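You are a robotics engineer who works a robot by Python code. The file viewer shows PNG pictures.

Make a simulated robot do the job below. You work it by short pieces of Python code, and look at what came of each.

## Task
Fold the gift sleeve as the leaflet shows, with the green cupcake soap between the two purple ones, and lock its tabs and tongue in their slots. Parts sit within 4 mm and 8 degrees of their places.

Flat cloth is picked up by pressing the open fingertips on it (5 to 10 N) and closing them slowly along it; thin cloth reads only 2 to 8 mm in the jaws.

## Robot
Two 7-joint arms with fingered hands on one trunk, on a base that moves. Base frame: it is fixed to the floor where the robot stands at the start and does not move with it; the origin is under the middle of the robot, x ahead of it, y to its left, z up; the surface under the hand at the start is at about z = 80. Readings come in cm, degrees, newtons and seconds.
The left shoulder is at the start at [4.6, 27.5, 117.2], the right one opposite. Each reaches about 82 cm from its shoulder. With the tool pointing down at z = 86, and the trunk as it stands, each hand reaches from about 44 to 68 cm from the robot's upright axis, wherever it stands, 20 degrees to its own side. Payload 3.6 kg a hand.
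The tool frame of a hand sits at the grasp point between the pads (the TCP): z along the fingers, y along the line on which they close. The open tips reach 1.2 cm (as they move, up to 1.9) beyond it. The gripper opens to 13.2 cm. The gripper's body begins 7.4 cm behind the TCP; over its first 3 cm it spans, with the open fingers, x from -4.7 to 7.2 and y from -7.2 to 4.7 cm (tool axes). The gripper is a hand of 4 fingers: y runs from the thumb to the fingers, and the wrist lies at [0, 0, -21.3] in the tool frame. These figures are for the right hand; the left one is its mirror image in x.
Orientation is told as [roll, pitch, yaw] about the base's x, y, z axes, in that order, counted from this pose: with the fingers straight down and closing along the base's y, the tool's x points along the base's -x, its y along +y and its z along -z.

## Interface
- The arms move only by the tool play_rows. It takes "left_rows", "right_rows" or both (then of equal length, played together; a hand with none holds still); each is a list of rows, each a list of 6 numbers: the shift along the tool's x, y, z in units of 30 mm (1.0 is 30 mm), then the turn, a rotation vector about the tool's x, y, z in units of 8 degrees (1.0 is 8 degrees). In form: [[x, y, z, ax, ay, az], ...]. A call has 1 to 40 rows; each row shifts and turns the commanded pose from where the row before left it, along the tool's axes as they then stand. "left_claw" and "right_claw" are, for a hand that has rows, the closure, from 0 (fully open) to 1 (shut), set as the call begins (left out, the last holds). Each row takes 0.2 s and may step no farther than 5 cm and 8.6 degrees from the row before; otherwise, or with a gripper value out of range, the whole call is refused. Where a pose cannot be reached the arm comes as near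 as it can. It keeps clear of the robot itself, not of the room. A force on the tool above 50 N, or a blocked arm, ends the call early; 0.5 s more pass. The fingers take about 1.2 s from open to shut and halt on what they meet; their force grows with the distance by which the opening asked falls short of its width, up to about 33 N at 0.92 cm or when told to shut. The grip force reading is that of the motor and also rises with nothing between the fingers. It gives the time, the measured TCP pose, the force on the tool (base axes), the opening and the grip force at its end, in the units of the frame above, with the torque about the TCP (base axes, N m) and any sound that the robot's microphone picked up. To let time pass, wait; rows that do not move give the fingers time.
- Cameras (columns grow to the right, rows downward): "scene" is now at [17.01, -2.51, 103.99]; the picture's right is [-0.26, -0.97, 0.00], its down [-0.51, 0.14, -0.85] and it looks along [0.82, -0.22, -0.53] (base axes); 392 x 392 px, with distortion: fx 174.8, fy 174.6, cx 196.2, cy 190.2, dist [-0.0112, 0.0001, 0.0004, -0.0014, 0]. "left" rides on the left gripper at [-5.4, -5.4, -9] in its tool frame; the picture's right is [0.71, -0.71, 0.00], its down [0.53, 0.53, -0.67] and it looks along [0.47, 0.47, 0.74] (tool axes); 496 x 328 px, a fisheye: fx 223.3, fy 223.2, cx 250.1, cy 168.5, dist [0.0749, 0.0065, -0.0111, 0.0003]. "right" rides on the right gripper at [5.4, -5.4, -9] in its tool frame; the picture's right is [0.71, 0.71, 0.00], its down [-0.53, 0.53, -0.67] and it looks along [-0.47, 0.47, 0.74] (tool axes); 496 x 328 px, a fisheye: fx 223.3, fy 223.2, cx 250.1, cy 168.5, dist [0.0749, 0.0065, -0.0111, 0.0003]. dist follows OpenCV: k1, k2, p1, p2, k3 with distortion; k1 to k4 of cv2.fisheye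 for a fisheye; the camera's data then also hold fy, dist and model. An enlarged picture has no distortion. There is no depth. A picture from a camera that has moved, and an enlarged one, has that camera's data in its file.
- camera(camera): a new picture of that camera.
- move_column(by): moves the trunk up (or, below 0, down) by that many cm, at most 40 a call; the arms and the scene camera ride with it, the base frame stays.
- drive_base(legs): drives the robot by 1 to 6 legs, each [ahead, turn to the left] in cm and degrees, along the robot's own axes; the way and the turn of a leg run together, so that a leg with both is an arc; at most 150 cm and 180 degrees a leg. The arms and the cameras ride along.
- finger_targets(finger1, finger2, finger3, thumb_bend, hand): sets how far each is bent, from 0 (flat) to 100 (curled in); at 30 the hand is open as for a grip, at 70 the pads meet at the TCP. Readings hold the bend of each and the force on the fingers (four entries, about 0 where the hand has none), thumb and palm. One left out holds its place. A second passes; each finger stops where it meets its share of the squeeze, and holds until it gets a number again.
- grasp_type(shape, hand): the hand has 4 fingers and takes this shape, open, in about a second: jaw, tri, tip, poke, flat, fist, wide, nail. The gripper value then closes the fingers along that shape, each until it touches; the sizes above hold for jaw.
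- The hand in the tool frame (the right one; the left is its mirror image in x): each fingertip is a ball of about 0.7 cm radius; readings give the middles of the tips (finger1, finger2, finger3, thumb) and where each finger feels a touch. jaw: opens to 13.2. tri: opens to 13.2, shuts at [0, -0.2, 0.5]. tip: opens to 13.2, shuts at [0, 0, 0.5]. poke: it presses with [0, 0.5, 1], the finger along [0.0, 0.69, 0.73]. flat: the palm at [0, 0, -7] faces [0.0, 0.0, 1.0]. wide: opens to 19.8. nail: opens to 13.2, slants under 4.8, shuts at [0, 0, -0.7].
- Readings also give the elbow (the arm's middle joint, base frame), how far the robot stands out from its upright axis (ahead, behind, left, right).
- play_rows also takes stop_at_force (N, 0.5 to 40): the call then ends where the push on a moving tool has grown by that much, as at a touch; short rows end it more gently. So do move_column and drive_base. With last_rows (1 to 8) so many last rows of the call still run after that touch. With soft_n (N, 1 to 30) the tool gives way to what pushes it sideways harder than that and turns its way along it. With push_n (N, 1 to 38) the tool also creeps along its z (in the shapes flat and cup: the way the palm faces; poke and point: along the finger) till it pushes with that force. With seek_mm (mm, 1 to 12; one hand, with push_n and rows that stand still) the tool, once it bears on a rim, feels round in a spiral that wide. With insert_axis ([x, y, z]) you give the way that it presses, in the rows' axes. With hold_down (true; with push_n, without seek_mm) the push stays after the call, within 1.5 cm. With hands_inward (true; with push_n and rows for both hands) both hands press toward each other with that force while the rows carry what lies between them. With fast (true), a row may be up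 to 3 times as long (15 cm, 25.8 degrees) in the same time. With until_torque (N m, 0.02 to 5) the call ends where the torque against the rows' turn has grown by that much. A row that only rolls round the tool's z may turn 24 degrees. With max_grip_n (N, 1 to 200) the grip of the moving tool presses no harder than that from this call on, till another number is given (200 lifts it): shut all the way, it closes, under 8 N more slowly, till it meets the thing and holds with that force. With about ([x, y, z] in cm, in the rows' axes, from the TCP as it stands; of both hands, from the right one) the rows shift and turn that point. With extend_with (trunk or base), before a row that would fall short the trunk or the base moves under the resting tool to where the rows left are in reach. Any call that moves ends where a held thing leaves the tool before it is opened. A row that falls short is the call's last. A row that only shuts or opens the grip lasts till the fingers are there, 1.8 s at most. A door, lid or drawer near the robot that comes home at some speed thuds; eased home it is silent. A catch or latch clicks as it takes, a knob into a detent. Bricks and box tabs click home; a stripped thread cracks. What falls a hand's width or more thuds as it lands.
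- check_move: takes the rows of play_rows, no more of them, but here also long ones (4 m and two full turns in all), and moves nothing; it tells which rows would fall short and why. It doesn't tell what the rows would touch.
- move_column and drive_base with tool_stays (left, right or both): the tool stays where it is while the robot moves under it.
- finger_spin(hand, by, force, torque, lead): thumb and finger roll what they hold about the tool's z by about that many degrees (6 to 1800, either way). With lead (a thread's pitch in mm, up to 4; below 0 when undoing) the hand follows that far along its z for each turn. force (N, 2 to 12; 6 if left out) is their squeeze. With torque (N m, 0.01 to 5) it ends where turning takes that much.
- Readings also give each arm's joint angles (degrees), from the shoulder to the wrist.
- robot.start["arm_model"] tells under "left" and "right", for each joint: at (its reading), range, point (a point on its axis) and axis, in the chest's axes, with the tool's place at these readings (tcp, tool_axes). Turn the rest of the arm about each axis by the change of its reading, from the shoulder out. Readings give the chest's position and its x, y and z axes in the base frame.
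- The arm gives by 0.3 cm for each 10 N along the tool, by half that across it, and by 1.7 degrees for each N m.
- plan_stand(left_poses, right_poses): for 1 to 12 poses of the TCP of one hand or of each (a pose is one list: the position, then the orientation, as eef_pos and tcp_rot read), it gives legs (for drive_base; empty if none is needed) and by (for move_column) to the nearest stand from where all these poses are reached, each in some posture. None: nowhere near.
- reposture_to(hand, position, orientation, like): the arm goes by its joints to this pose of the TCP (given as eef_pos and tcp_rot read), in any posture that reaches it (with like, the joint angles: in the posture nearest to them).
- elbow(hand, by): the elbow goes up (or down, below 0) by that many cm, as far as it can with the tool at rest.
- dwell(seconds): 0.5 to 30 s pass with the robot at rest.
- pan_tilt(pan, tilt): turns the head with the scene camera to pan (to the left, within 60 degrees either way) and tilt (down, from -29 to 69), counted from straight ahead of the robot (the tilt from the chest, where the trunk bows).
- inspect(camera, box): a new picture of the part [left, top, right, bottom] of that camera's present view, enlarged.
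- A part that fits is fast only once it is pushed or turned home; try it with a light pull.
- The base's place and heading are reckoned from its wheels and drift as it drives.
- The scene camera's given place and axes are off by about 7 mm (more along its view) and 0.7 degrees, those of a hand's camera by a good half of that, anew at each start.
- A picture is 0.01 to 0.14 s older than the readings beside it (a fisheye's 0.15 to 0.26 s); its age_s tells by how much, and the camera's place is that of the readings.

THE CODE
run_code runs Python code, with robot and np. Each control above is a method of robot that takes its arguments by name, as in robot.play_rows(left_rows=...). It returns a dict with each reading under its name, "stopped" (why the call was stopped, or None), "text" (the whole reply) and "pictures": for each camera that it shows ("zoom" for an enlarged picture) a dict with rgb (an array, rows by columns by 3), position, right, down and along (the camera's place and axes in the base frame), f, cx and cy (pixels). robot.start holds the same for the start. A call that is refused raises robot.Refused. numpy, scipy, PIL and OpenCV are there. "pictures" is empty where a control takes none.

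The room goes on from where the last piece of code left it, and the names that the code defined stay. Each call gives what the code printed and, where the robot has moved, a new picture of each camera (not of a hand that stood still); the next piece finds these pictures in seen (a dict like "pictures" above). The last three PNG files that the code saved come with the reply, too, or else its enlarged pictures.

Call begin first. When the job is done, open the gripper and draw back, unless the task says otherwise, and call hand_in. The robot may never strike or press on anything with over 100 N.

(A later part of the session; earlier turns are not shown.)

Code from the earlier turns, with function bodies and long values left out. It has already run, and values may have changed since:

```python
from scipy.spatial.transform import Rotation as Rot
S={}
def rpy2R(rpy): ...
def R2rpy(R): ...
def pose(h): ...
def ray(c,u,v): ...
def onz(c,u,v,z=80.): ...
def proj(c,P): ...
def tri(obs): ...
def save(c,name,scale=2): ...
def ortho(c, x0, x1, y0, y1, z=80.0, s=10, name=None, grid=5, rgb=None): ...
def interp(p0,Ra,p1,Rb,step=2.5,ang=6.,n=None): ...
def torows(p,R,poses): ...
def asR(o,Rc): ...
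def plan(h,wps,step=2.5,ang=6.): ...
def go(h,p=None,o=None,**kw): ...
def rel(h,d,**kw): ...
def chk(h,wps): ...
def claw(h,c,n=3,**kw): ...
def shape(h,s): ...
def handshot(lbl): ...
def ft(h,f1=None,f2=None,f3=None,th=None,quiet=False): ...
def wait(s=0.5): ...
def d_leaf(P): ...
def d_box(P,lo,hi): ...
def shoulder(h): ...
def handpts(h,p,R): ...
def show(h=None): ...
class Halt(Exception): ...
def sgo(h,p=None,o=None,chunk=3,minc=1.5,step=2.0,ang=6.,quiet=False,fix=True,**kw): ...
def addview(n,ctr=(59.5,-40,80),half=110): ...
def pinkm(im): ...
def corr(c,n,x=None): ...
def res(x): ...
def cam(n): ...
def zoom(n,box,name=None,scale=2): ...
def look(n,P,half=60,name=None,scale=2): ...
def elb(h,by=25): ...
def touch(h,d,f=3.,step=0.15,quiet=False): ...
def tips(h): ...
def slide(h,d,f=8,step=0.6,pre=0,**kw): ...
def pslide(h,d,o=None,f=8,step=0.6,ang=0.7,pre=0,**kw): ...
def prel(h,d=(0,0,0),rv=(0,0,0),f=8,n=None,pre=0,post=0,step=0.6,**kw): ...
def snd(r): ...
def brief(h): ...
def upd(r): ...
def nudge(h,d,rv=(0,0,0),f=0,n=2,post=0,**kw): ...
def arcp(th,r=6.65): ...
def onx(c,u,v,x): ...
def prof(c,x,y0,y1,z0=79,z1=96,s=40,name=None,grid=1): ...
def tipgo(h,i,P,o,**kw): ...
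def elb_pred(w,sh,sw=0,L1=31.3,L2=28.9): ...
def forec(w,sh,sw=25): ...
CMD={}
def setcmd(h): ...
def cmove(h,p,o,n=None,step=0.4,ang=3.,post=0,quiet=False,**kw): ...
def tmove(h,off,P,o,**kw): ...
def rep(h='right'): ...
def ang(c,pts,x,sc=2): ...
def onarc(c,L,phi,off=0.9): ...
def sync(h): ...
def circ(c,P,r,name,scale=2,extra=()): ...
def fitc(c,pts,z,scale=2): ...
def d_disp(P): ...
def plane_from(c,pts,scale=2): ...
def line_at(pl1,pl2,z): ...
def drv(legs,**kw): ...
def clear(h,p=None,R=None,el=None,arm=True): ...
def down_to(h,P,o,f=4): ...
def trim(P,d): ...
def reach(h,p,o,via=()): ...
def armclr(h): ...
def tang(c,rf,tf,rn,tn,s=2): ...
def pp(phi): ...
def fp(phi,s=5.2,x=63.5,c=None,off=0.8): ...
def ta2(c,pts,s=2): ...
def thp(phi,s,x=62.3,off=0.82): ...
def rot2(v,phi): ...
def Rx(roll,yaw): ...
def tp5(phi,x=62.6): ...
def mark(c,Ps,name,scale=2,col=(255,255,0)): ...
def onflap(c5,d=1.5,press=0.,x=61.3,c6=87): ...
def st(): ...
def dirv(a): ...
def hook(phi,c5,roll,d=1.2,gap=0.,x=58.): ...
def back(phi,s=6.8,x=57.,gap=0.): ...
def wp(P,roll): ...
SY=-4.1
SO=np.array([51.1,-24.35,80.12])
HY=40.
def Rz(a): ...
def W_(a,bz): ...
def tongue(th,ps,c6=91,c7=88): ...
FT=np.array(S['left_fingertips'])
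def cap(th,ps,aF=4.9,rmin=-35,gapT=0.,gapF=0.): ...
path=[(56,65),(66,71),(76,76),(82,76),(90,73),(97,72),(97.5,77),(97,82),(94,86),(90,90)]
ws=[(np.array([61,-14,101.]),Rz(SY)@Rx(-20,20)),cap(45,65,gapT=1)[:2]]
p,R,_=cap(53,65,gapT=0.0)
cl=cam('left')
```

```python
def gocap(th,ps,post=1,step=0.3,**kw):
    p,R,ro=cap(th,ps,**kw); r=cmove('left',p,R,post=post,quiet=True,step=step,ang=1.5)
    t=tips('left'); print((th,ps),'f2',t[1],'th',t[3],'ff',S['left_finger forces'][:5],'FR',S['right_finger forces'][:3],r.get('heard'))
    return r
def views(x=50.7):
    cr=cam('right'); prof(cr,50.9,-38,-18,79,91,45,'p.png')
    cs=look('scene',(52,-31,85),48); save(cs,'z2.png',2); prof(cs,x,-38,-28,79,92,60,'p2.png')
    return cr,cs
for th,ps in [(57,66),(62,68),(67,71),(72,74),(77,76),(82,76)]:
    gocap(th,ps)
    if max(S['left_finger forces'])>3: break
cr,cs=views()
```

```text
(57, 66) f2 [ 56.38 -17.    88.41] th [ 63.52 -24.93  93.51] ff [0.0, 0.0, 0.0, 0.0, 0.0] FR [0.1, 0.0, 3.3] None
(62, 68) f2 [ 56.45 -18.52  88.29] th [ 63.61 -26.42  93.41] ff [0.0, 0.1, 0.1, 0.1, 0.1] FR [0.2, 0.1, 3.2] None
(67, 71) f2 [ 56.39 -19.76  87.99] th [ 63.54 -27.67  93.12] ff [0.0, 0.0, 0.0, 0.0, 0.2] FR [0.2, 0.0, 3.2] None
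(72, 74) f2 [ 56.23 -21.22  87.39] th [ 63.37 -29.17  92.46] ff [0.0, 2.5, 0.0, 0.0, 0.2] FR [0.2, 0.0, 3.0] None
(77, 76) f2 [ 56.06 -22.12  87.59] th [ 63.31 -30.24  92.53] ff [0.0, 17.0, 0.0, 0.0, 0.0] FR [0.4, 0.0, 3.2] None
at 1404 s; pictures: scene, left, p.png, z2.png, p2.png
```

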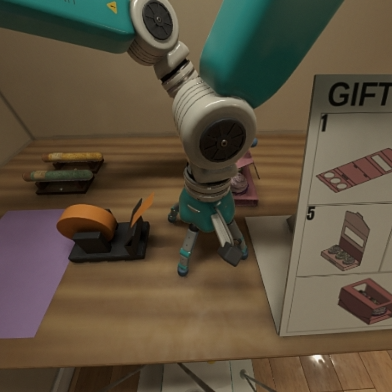

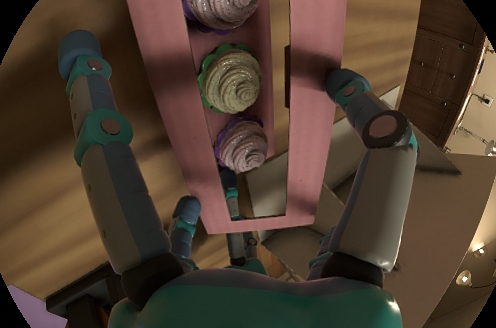

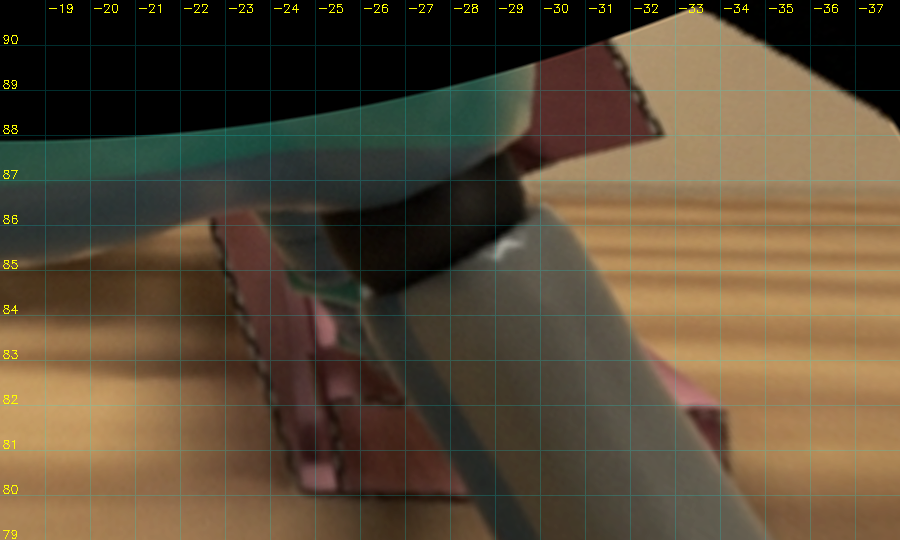

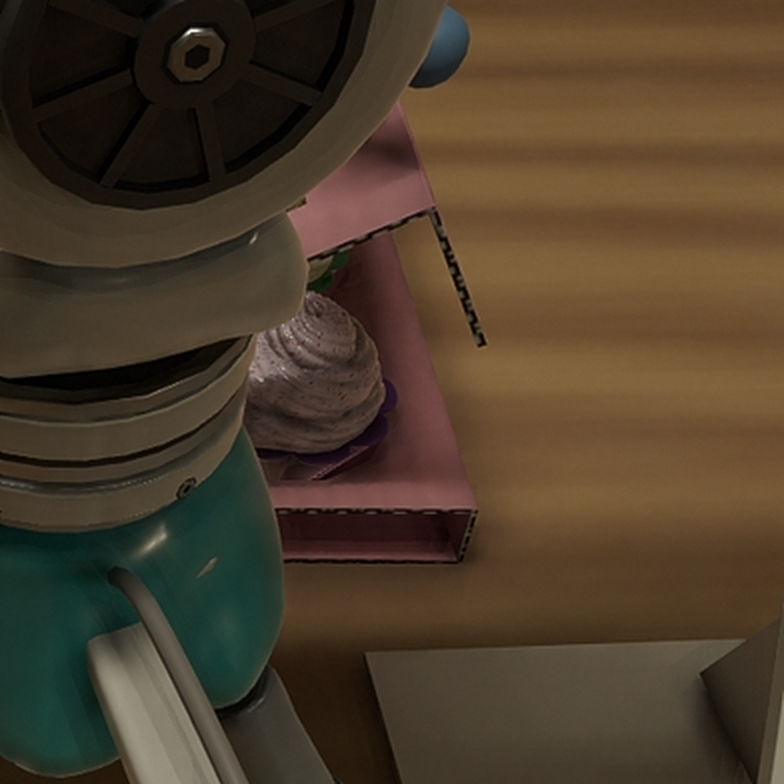

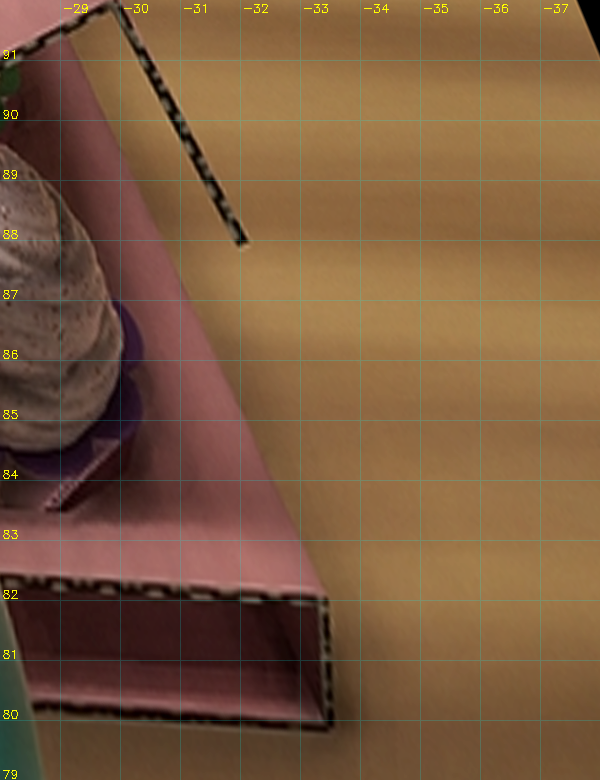

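```python
p,R=CMD['left']; cmove('left',p+np.array([0,0.5,1.3]),R,n=3,post=2,quiet=True); print(st()); print(tips('left'))
p,R=CMD['left']; cmove('left',p+np.array([0,1.2,0.0]),R,n=3,post=2,quiet=True); print(st()); print(tips('left'), S['left_fingertips'])
cr,cs=views()
```

```text
STOP stopped in row 2 (right hand): the held thing left the tool; the commanded pose is now the
tip [ 63.28 -30.35  92.57] ffL [0.0, 4.6, 0.0, 0.1, 0.0] FL [-0.04, -0.42, -0.41] tch None | ffR [1.1, 0.0, 2.3, 0.0] FR [-0.27, -0.14, 3.11]
[[ 67.41 -20.87  87.83]
 [ 56.12 -22.34  87.66]
 [ 52.34 -30.06  94.67]
 [ 63.28 -30.35  92.57]]
tip [ 63.31 -29.31  92.39] ffL [0.1, 0.0, 0.1, 0.0, 0.1] FL [-0.27, 0.16, -0.09] tch None | ffR [0.2, 0.0, 3.1, 0.0] FR [-0.54, 0.2, 2.87]
[[ 67.45 -19.86  87.6 ]
 [ 56.12 -21.21  87.51]
 [ 52.35 -29.04  94.4 ]
 [ 63.31 -29.31  92.39]] [[-9.59, -0.08, -0.92], [0.01, 5.91, 0.54], [9.34, 0.02, -0.59], [0.02, -5.97, 0.62]]
at 1405 s; pictures: scene, left, p.png, z2.png, p2.png
```

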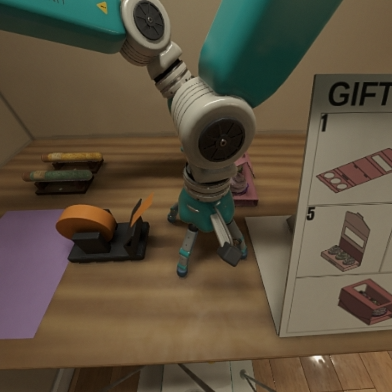

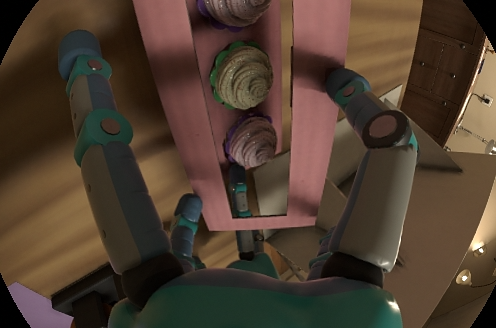

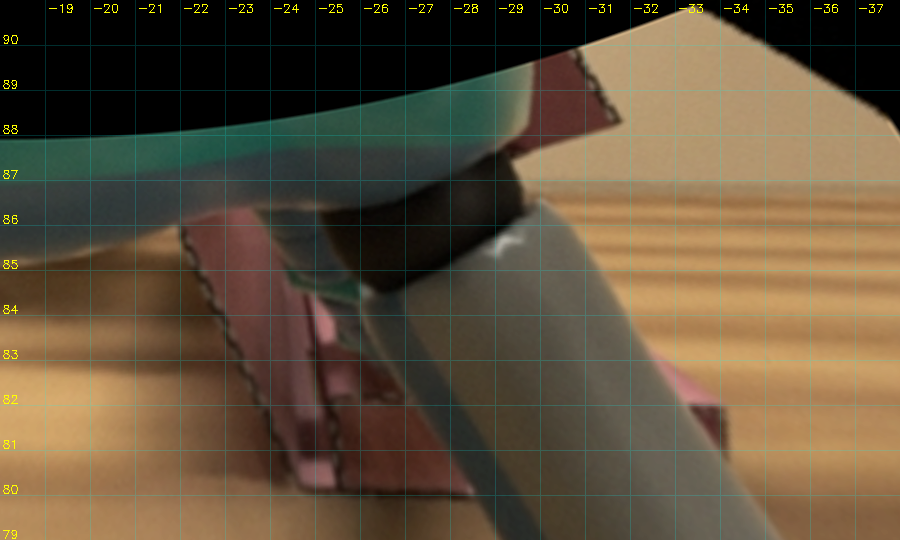

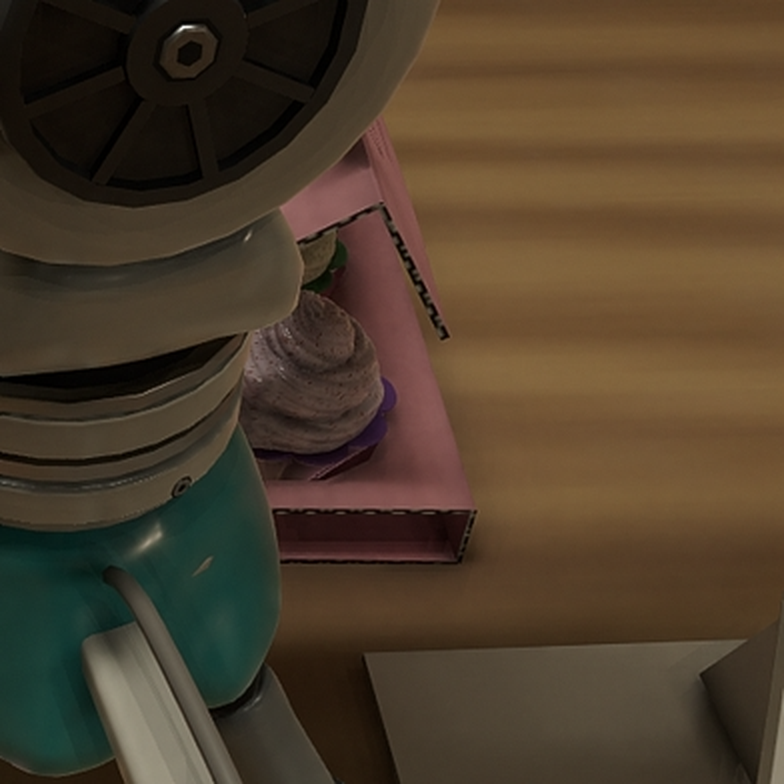

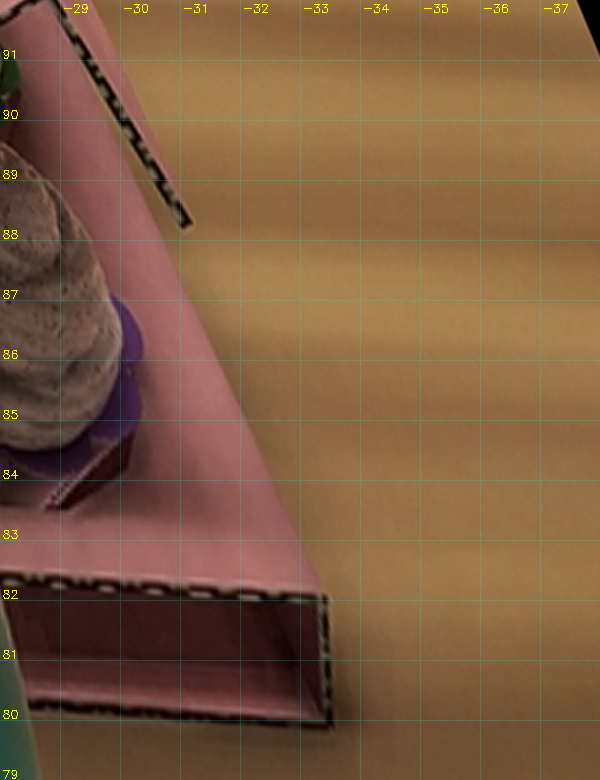

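```python
SO=np.array([51.1,-24.65,80.12])
def cap(th,ps,aF=4.9,rmin=-60,gapT=0.,gapF=0.):
    F=rot2([6.45,-0.85-gapF],th); T=7.45*dirv(th)+rot2([8.1,-0.8-gapT],th+ps)
    R0=Rx(0,HY); d0=R0@(FT[3]-FT[1]); a0=np.degrees(np.arctan2(d0[2],-d0[1]))
    d=T-F; ro=-(np.degrees(np.arctan2(d[1],-d[0]))-a0)
    R=Rz(SY)@Rx(ro,HY); return W_(aF,F)-R@FT[1],R,ro
setcmd('left'); p,R=CMD['left']
p1,R1,ro=cap(64,79,gapF=0.6); print(ro,p1+R1@FT[1],p1+R1@FT[3]); chk('left',[(p1,R1)])
cmove('left',p+np.array([0,0.7,-0.35]),R,n=3,post=1,quiet=True); print(st()); print(tips('left')[1])
T0=CMD['left'][0]+R@FT[3]; T1=p1+R1@FT[3]
from scipy.spatial.transform import Slerp
sl=Slerp([0,1],Rot.from_matrix([R,R1]))
for t in [0.33,0.66,1.0]:
    tmove('left',FT[3],T0+(T1-T0)*t,sl(t).as_matrix(),post=1,quiet=True); print(tips('left')[1],st())
    if max(S['left_finger forces'])>2: break
cr,cs=views(); z=look('left',tips('left')[1],60,'z2.png')
```

```text
-46.31440210379002 [ 56.28 -20.88  85.28] [ 63.46 -27.7   91.75]
1 every row is in reach
left fingertips at the last pose, as now bent (base frame): [[67.6, -19.3, 85.0], [56.4, -20.7, 85.2], [52.6, -26.8, 93.6], [63.5, -27.5, 91.7]]
tip [ 63.31 -28.43  91.95] ffL [0.0, 0.1, 0.1, 0.1, 0.2] FL [-0.27, 0.16, -0.09] tch None | ffR [0.3, 0.0, 3.1, 0.0] FR [-0.54, 0.2, 2.87]
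[ 56.14 -20.31  87.08]
[ 56.25 -20.52  86.51] tip [ 63.42 -28.26  91.96] ffL [0.0, 0.0, 0.0, 0.0, 0.2] FL [-0.27, 0.16, -0.09] tch None | ffR [0.2, 0.0, 3.1, 0.0] FR [-0.54, 0.2, 2.87]
[ 56.4  -20.51  85.88] tip [ 63.55 -27.87  91.88] ffL [0.0, 0.0, 0.0, 0.1, 0.3] FL [-0.27, 0.16, -0.09] tch [-0.03, -5.93, 1.16] | ffR [0.2, 0.1, 3.1, 0.0] FR [-0.54, 0.2, 2.87]
[ 56.35 -20.62  85.13] tip [ 63.46 -27.52  91.68] ffL [0.0, 0.0, 0.0, 0.0, 0.1] FL [-0.27, 0.16, -0.09] tch None | ffR [0.3, 0.0, 3.0, 0.0] FR [-0.54, 0.2, 2.87]
at 1409 s; pictures: scene, left, p.png, p2.png, z2.png
```

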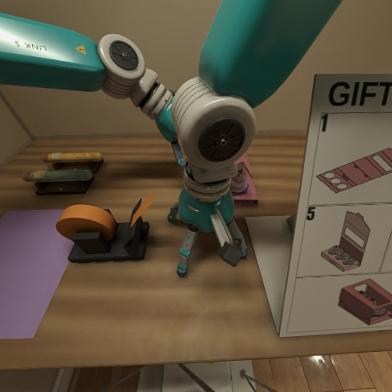

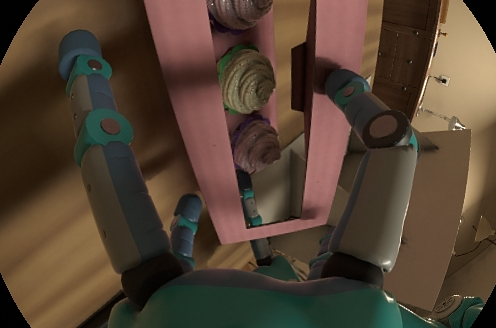

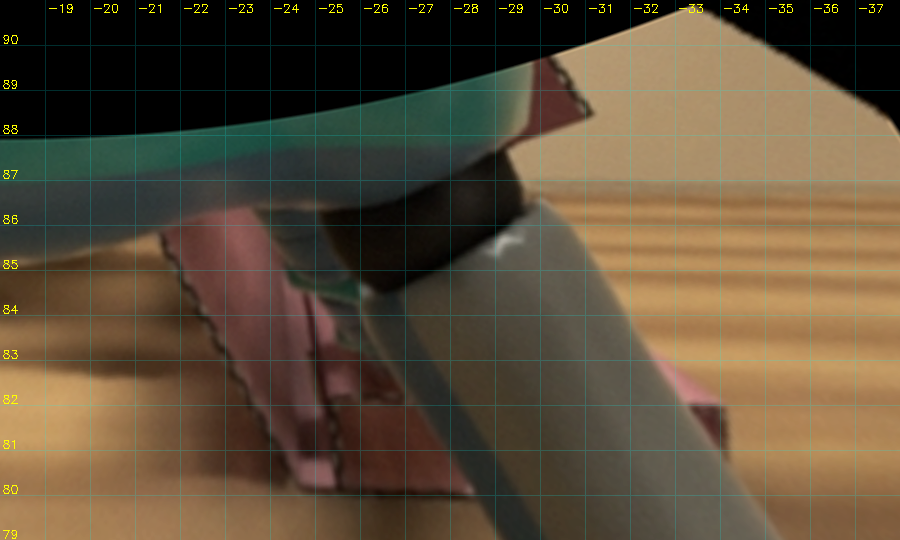

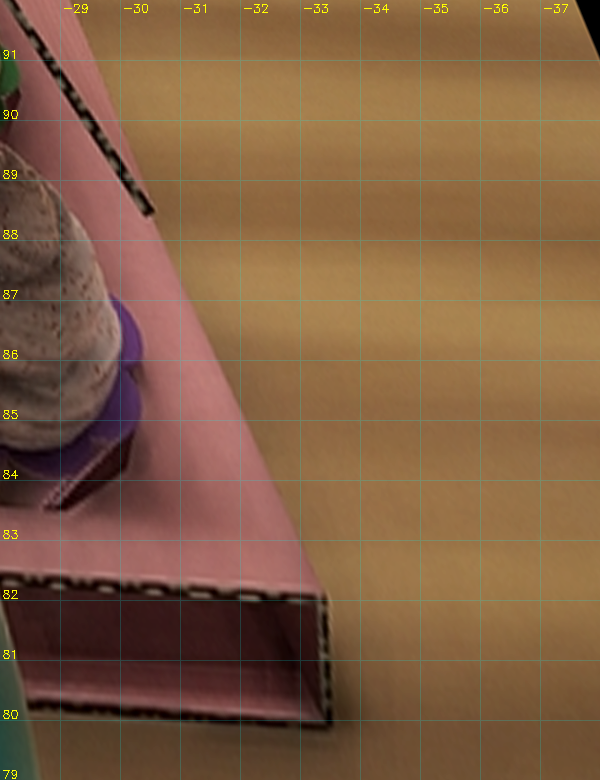

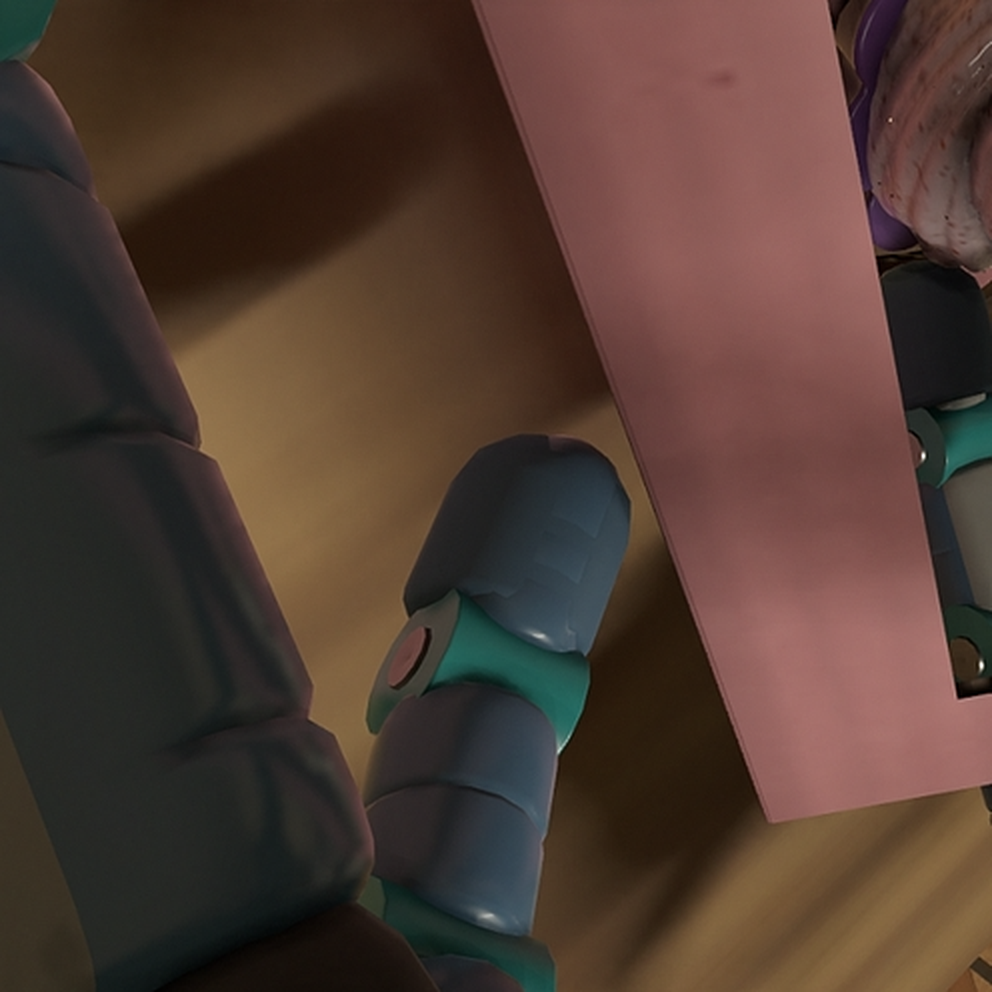

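```python
for th,ps in [(65,77),(70,76),(75,75),(80,74),(85,73),(90,72)]:
    gocap(th,ps,post=2)
    if max(S['left_finger forces'])>3: break
cr,cs=views()
```

```text
(65, 77) f2 [ 56.39 -21.23  85.53] th [ 63.54 -27.89  92.28] ff [0.0, 0.4, 0.0, 0.0, 0.1] FR [0.4, 0.0, 3.1] None
(70, 76) f2 [ 56.38 -21.57  85.74] th [ 63.46 -28.79  91.92] ff [0.0, 0.3, 0.0, 0.1, 0.1] FR [0.3, 0.0, 3.1] None
(75, 75) f2 [ 56.24 -22.11  86.11] th [ 63.24 -29.75  91.87] ff [0.0, 0.6, 0.0, 0.1, 0.1] FR [0.2, 0.0, 3.3] None
(80, 74) f2 [ 56.29 -22.77  86.25] th [ 63.27 -30.69  91.51] ff [0.0, 0.7, 0.0, 0.0, 0.0] FR [0.5, 0.1, 3.3] None
(85, 73) f2 [ 56.21 -23.21  86.43] th [ 63.14 -31.37  91.04] ff [0.0, 0.9, 0.0, 0.0, 0.1] FR [0.2, 0.0, 2.6] None
(90, 72) f2 [ 56.18 -23.77  86.54] th [ 63.03 -32.29  90.57] ff [0.0, 0.9, 0.0, 0.0, 0.0] FR [0.4, 0.0, 2.6] None
at 1416 s; pictures: scene, left, p.png, z2.png, p2.png
```

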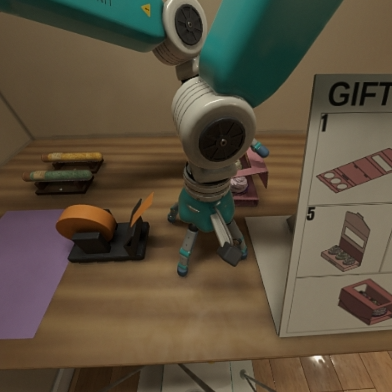

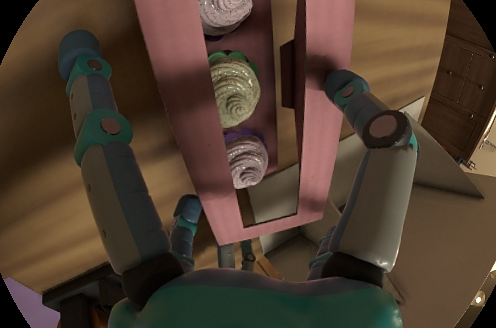

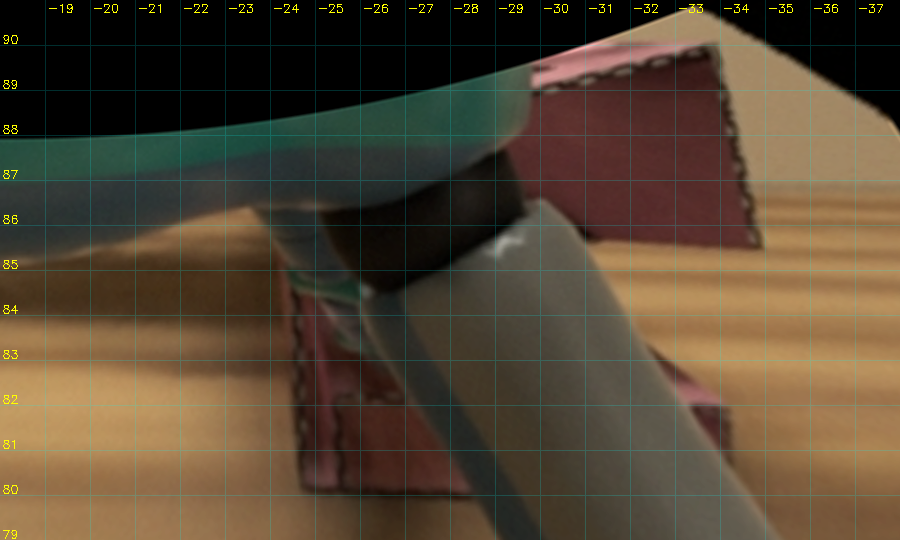

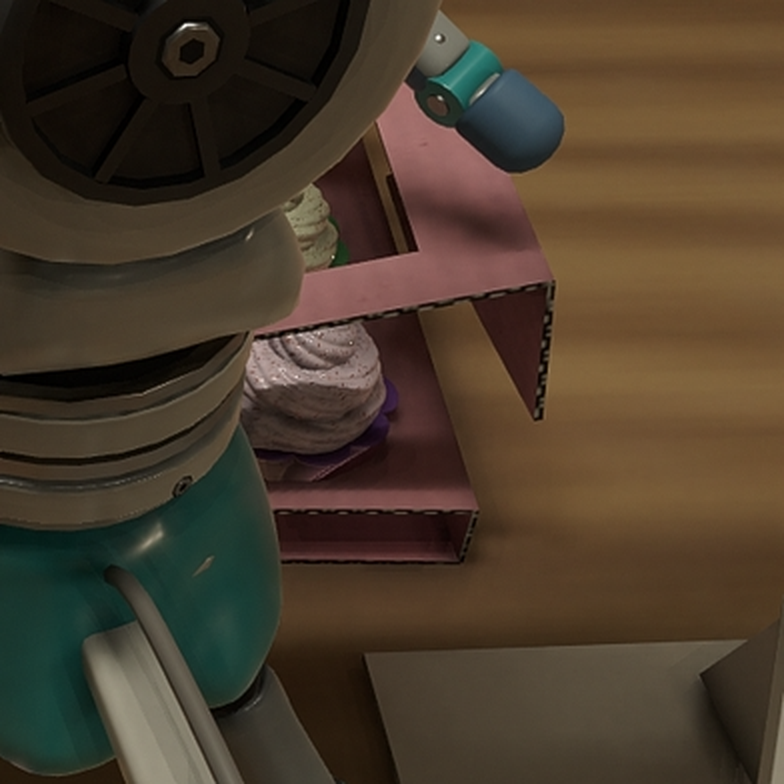

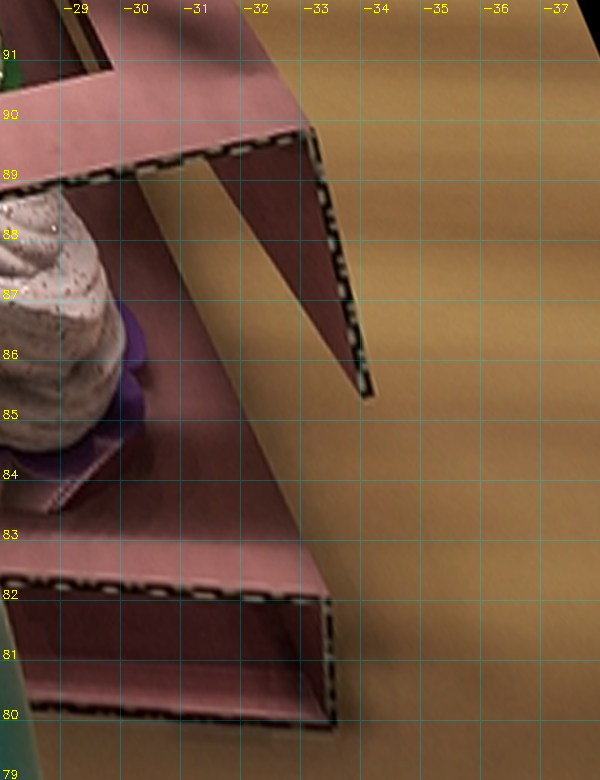

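```python
for th,ps in [(93,73),(95.5,73),(98,73)]:
    gocap(th,ps,post=2)
    if max(S['left_finger forces'])>2.5: break
cr,cs=views()
look('left',W_(10.7,(-9.3,2.2)),60,'z.png')
```

```text
(93, 73) f2 [ 56.15 -24.15  86.7 ] th [ 63.03 -32.88  90.2 ] ff [0.0, 0.8, 0.0, 0.1, 0.0] FR [0.2, 0.1, 2.6] None
(95.5, 73) f2 [ 56.15 -24.34  86.61] th [ 62.98 -33.23  89.77] ff [0.0, 0.7, 0.0, 0.0, 0.0] FR [0.1, 0.0, 2.7] None
(98, 73) f2 [ 56.11 -24.63  86.55] th [ 62.94 -33.65  89.34] ff [0.0, 0.8, 0.0, 0.1, 0.0] FR [0.2, 0.0, 2.6] None
at 1419 s; pictures: scene, left, z2.png, p2.png, z.png
```

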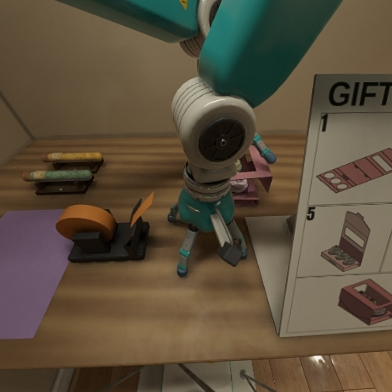

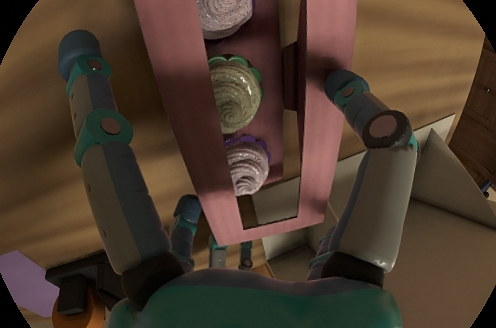

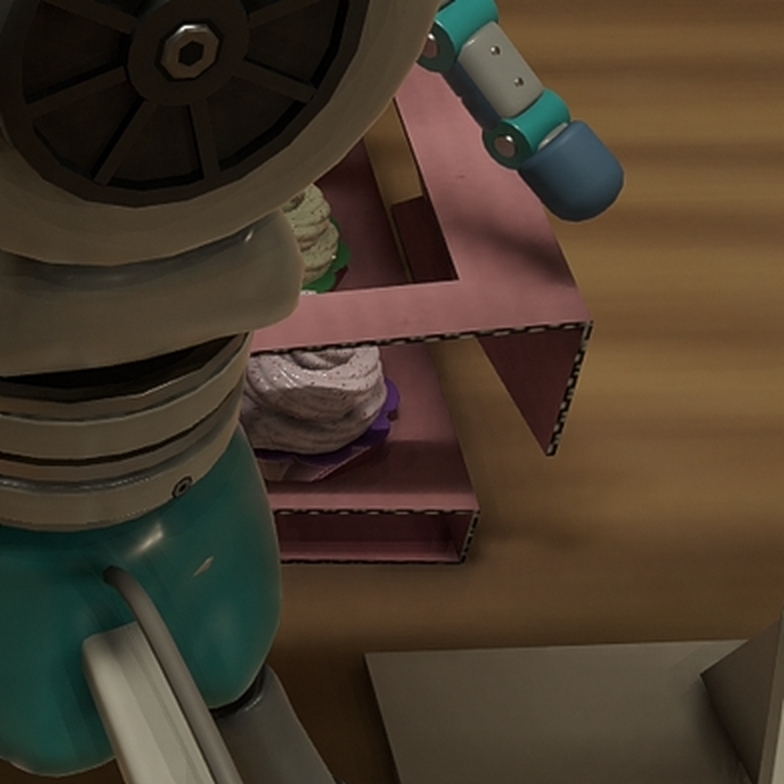

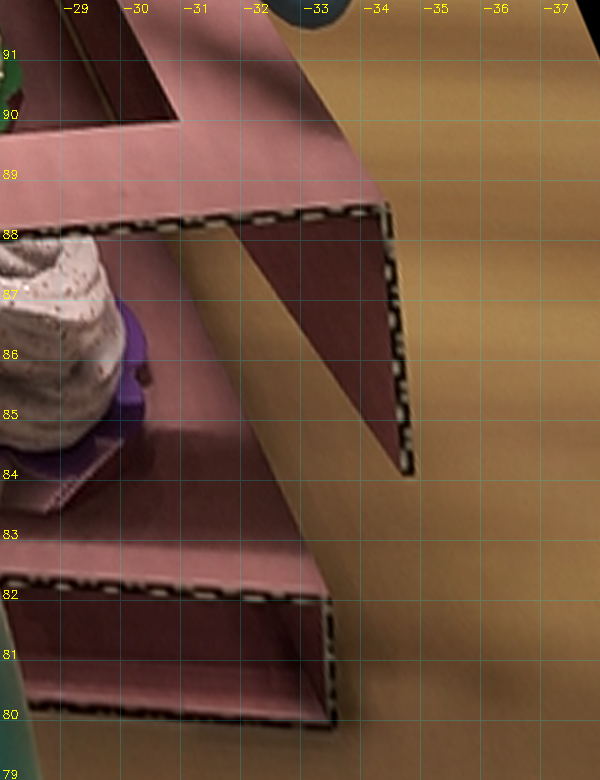

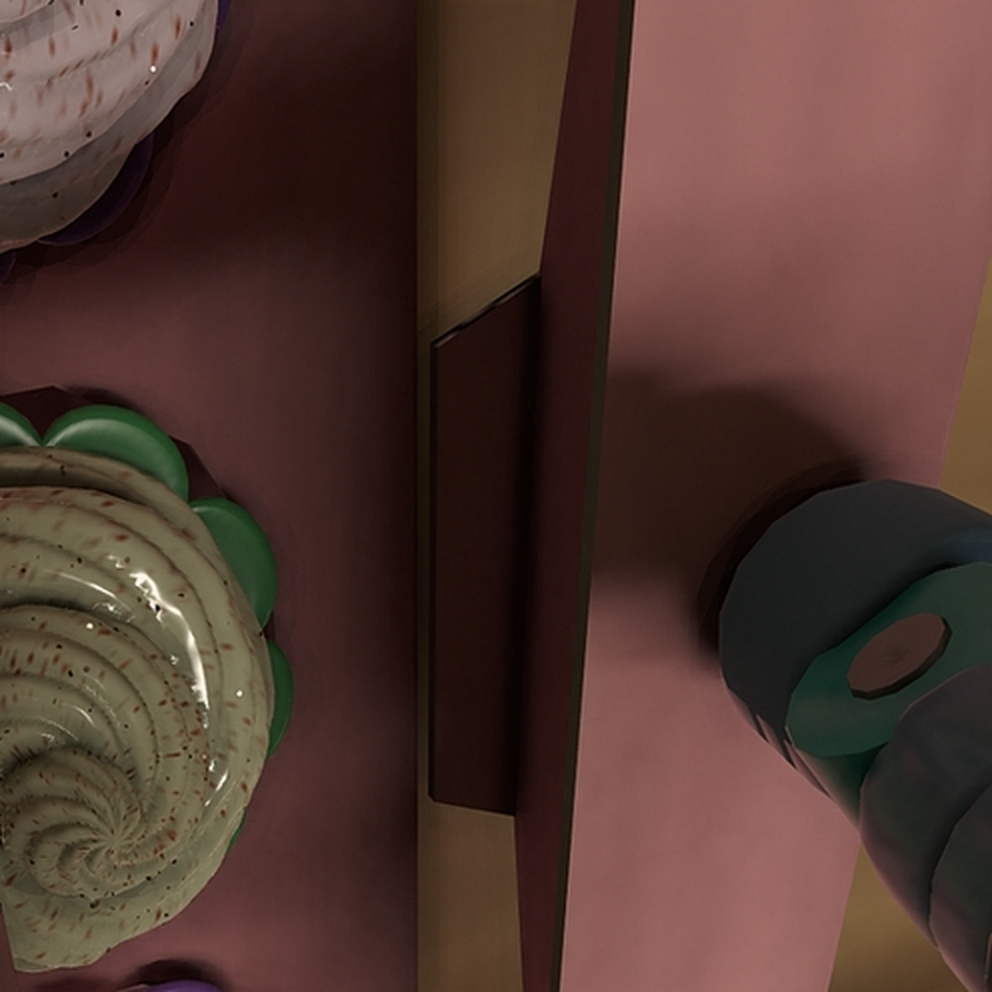

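```python
for th,ps in [(99.5,74.5),(99.5,77),(99.5,79),(99.5,80.5)]:
    gocap(th,ps,post=2)
    if max(S['left_finger forces'])>2.5: break
cr,cs=views()
look('left',W_(10.7,(-9.3,2.2)),60,'z.png')
```

```text
(99.5, 74.5) f2 [ 56.06 -24.84  86.71] th [ 62.86 -34.01  89.02] ff [0.1, 0.5, 0.0, 0.0, 0.1] FR [0.3, 0.0, 2.6] None
(99.5, 77) f2 [ 56.03 -24.86  86.61] th [ 62.95 -34.06  88.69] ff [0.0, 0.5, 0.0, 0.0, 0.2] FR [0.1, 0.1, 2.6] None
(99.5, 79) f2 [ 56.27 -25.05  86.39] th [ 62.73 -33.84  88.23] ff [0.0, 1.0, 0.0, 0.0, 0.0] FR [0.2, 0.0, 2.5] None
(99.5, 80.5) f2 [ 56.28 -25.19  86.58] th [ 62.45 -33.61  87.98] ff [0.0, 0.7, 0.0, 0.0, 0.3] FR [0.3, 0.0, 3.0] None
at 1424 s; pictures: scene, left, z2.png, p2.png, z.png
```

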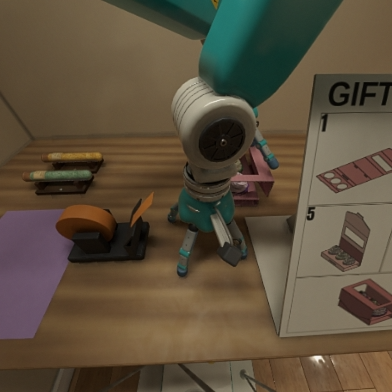

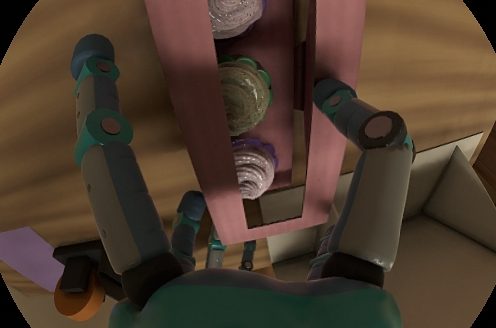

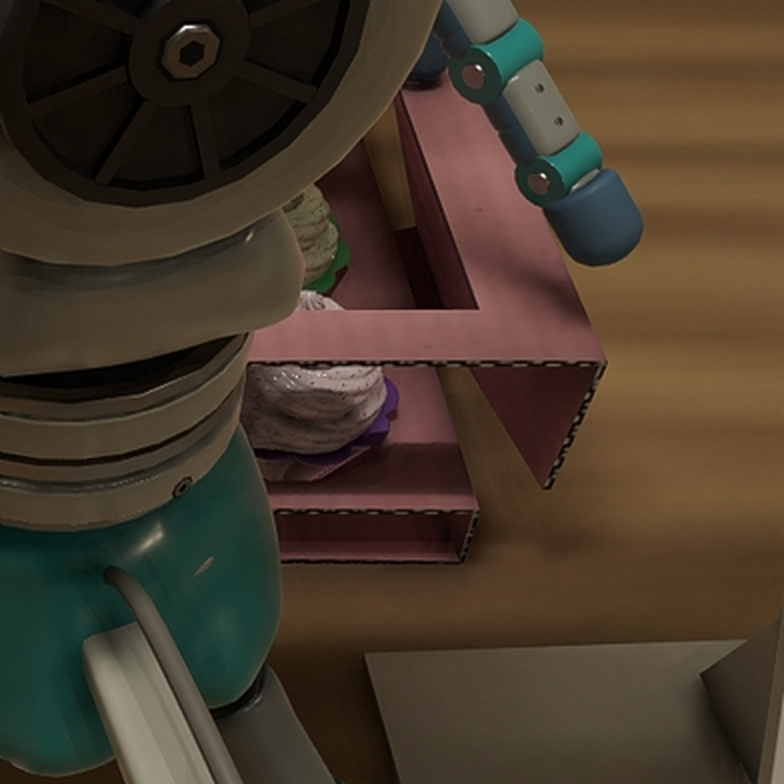

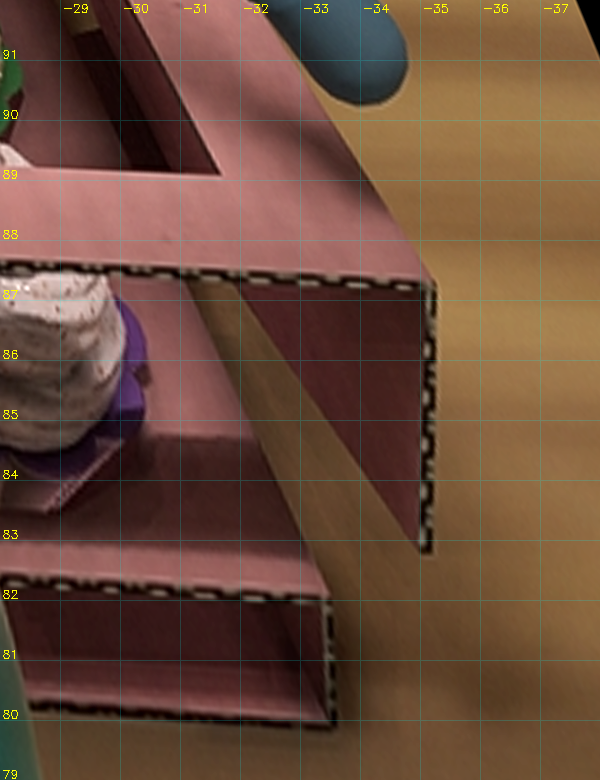

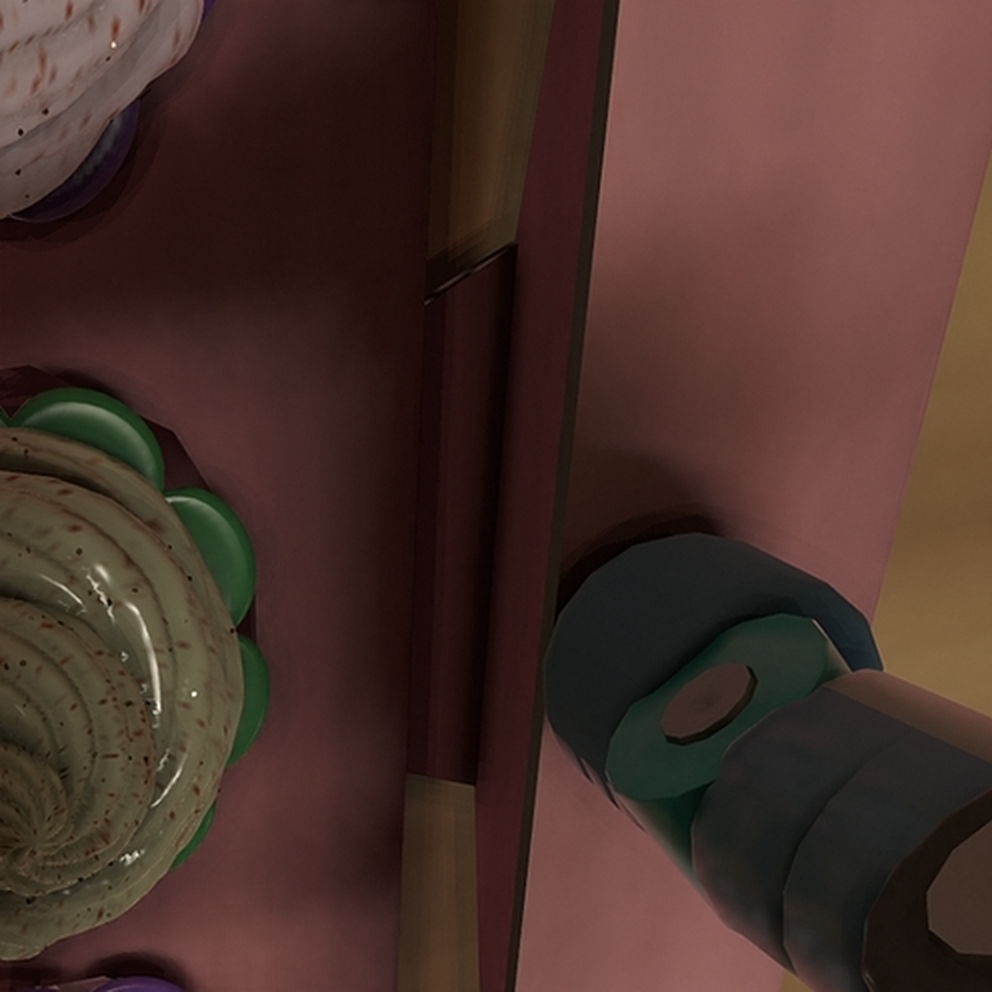

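```python
print(S['left_fingertips'],S['left_grip_width'],S['left_bend'],S['left_grip_force'],S.get('left_touch')); show('left'); print(CMD['left'][0])
r=upd(robot.dwell(seconds=0.6)); print(S['left_fingertips'],S['left_grip_width'],S['left_finger forces']); print(tips('left'))
```

```text
[[-9.24, -0.02, -0.61], [0.0, 5.46, 0.55], [9.34, 0.01, -0.74], [0.02, -5.07, 0.64]] 9.41 [11.0, 41.0, 8.0, 42.0] 0.8 [None, [0.26, 5.04, 0.8], None, None]
left pos [59.5, -29.44, 87.89] rot [-8.2, 7.1, 35.4] F [0.4, 1.3, -0.1] w 9.41 ff [0.0, 0.7, 0.0, 0.0, 0.3, 0.0] elb [43.69, -3.49, 118.49] clr (9.0, 'hand-leaf')
[ 59.49 -29.75  87.98]
[[-9.44, 0.06, -0.77], [0.02, 5.39, 0.52], [9.39, -0.07, -0.84], [0.02, -5.07, 0.64]] 9.37 [0.0, 0.8, 0.0, 0.1, 0.3, 0.0]
[[ 67.   -23.99  87.61]
 [ 56.2  -25.43  86.76]
 [ 51.85 -34.91  90.03]
 [ 62.34 -33.78  88.12]]
at 1424 s; pictures: scene
```

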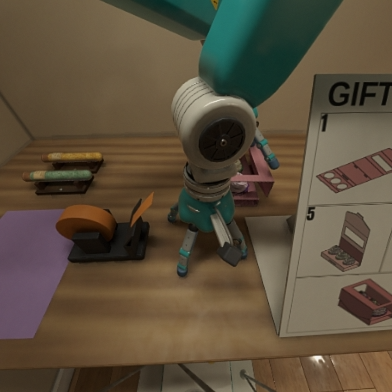

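```python
r=upd(robot.play_rows(left_rows=[[0]*6]*4,left_claw=0.2)); snd(r); print(r['stopped'],S['left_fingertips'],S['left_grip_width'],S['left_finger forces']); print(tips('left'))
cr,cs=views()
look('left',W_(10.7,(-9.3,2.2)),60,'z.png')
```

```text
None [[-9.61, 0.05, -0.94], [-0.03, 5.97, 0.56], [9.54, -0.02, -1.01], [-0.02, -5.84, 0.64]] 10.53 [0.0, 0.1, 0.0, 0.0, 0.3, 0.1]
[[ 67.12 -23.88  87.75]
 [ 55.87 -24.97  86.62]
 [ 51.69 -34.95  90.19]
 [ 62.82 -34.38  88.22]]
at 1426 s; pictures: scene, left, z2.png, p2.png, z.png
```

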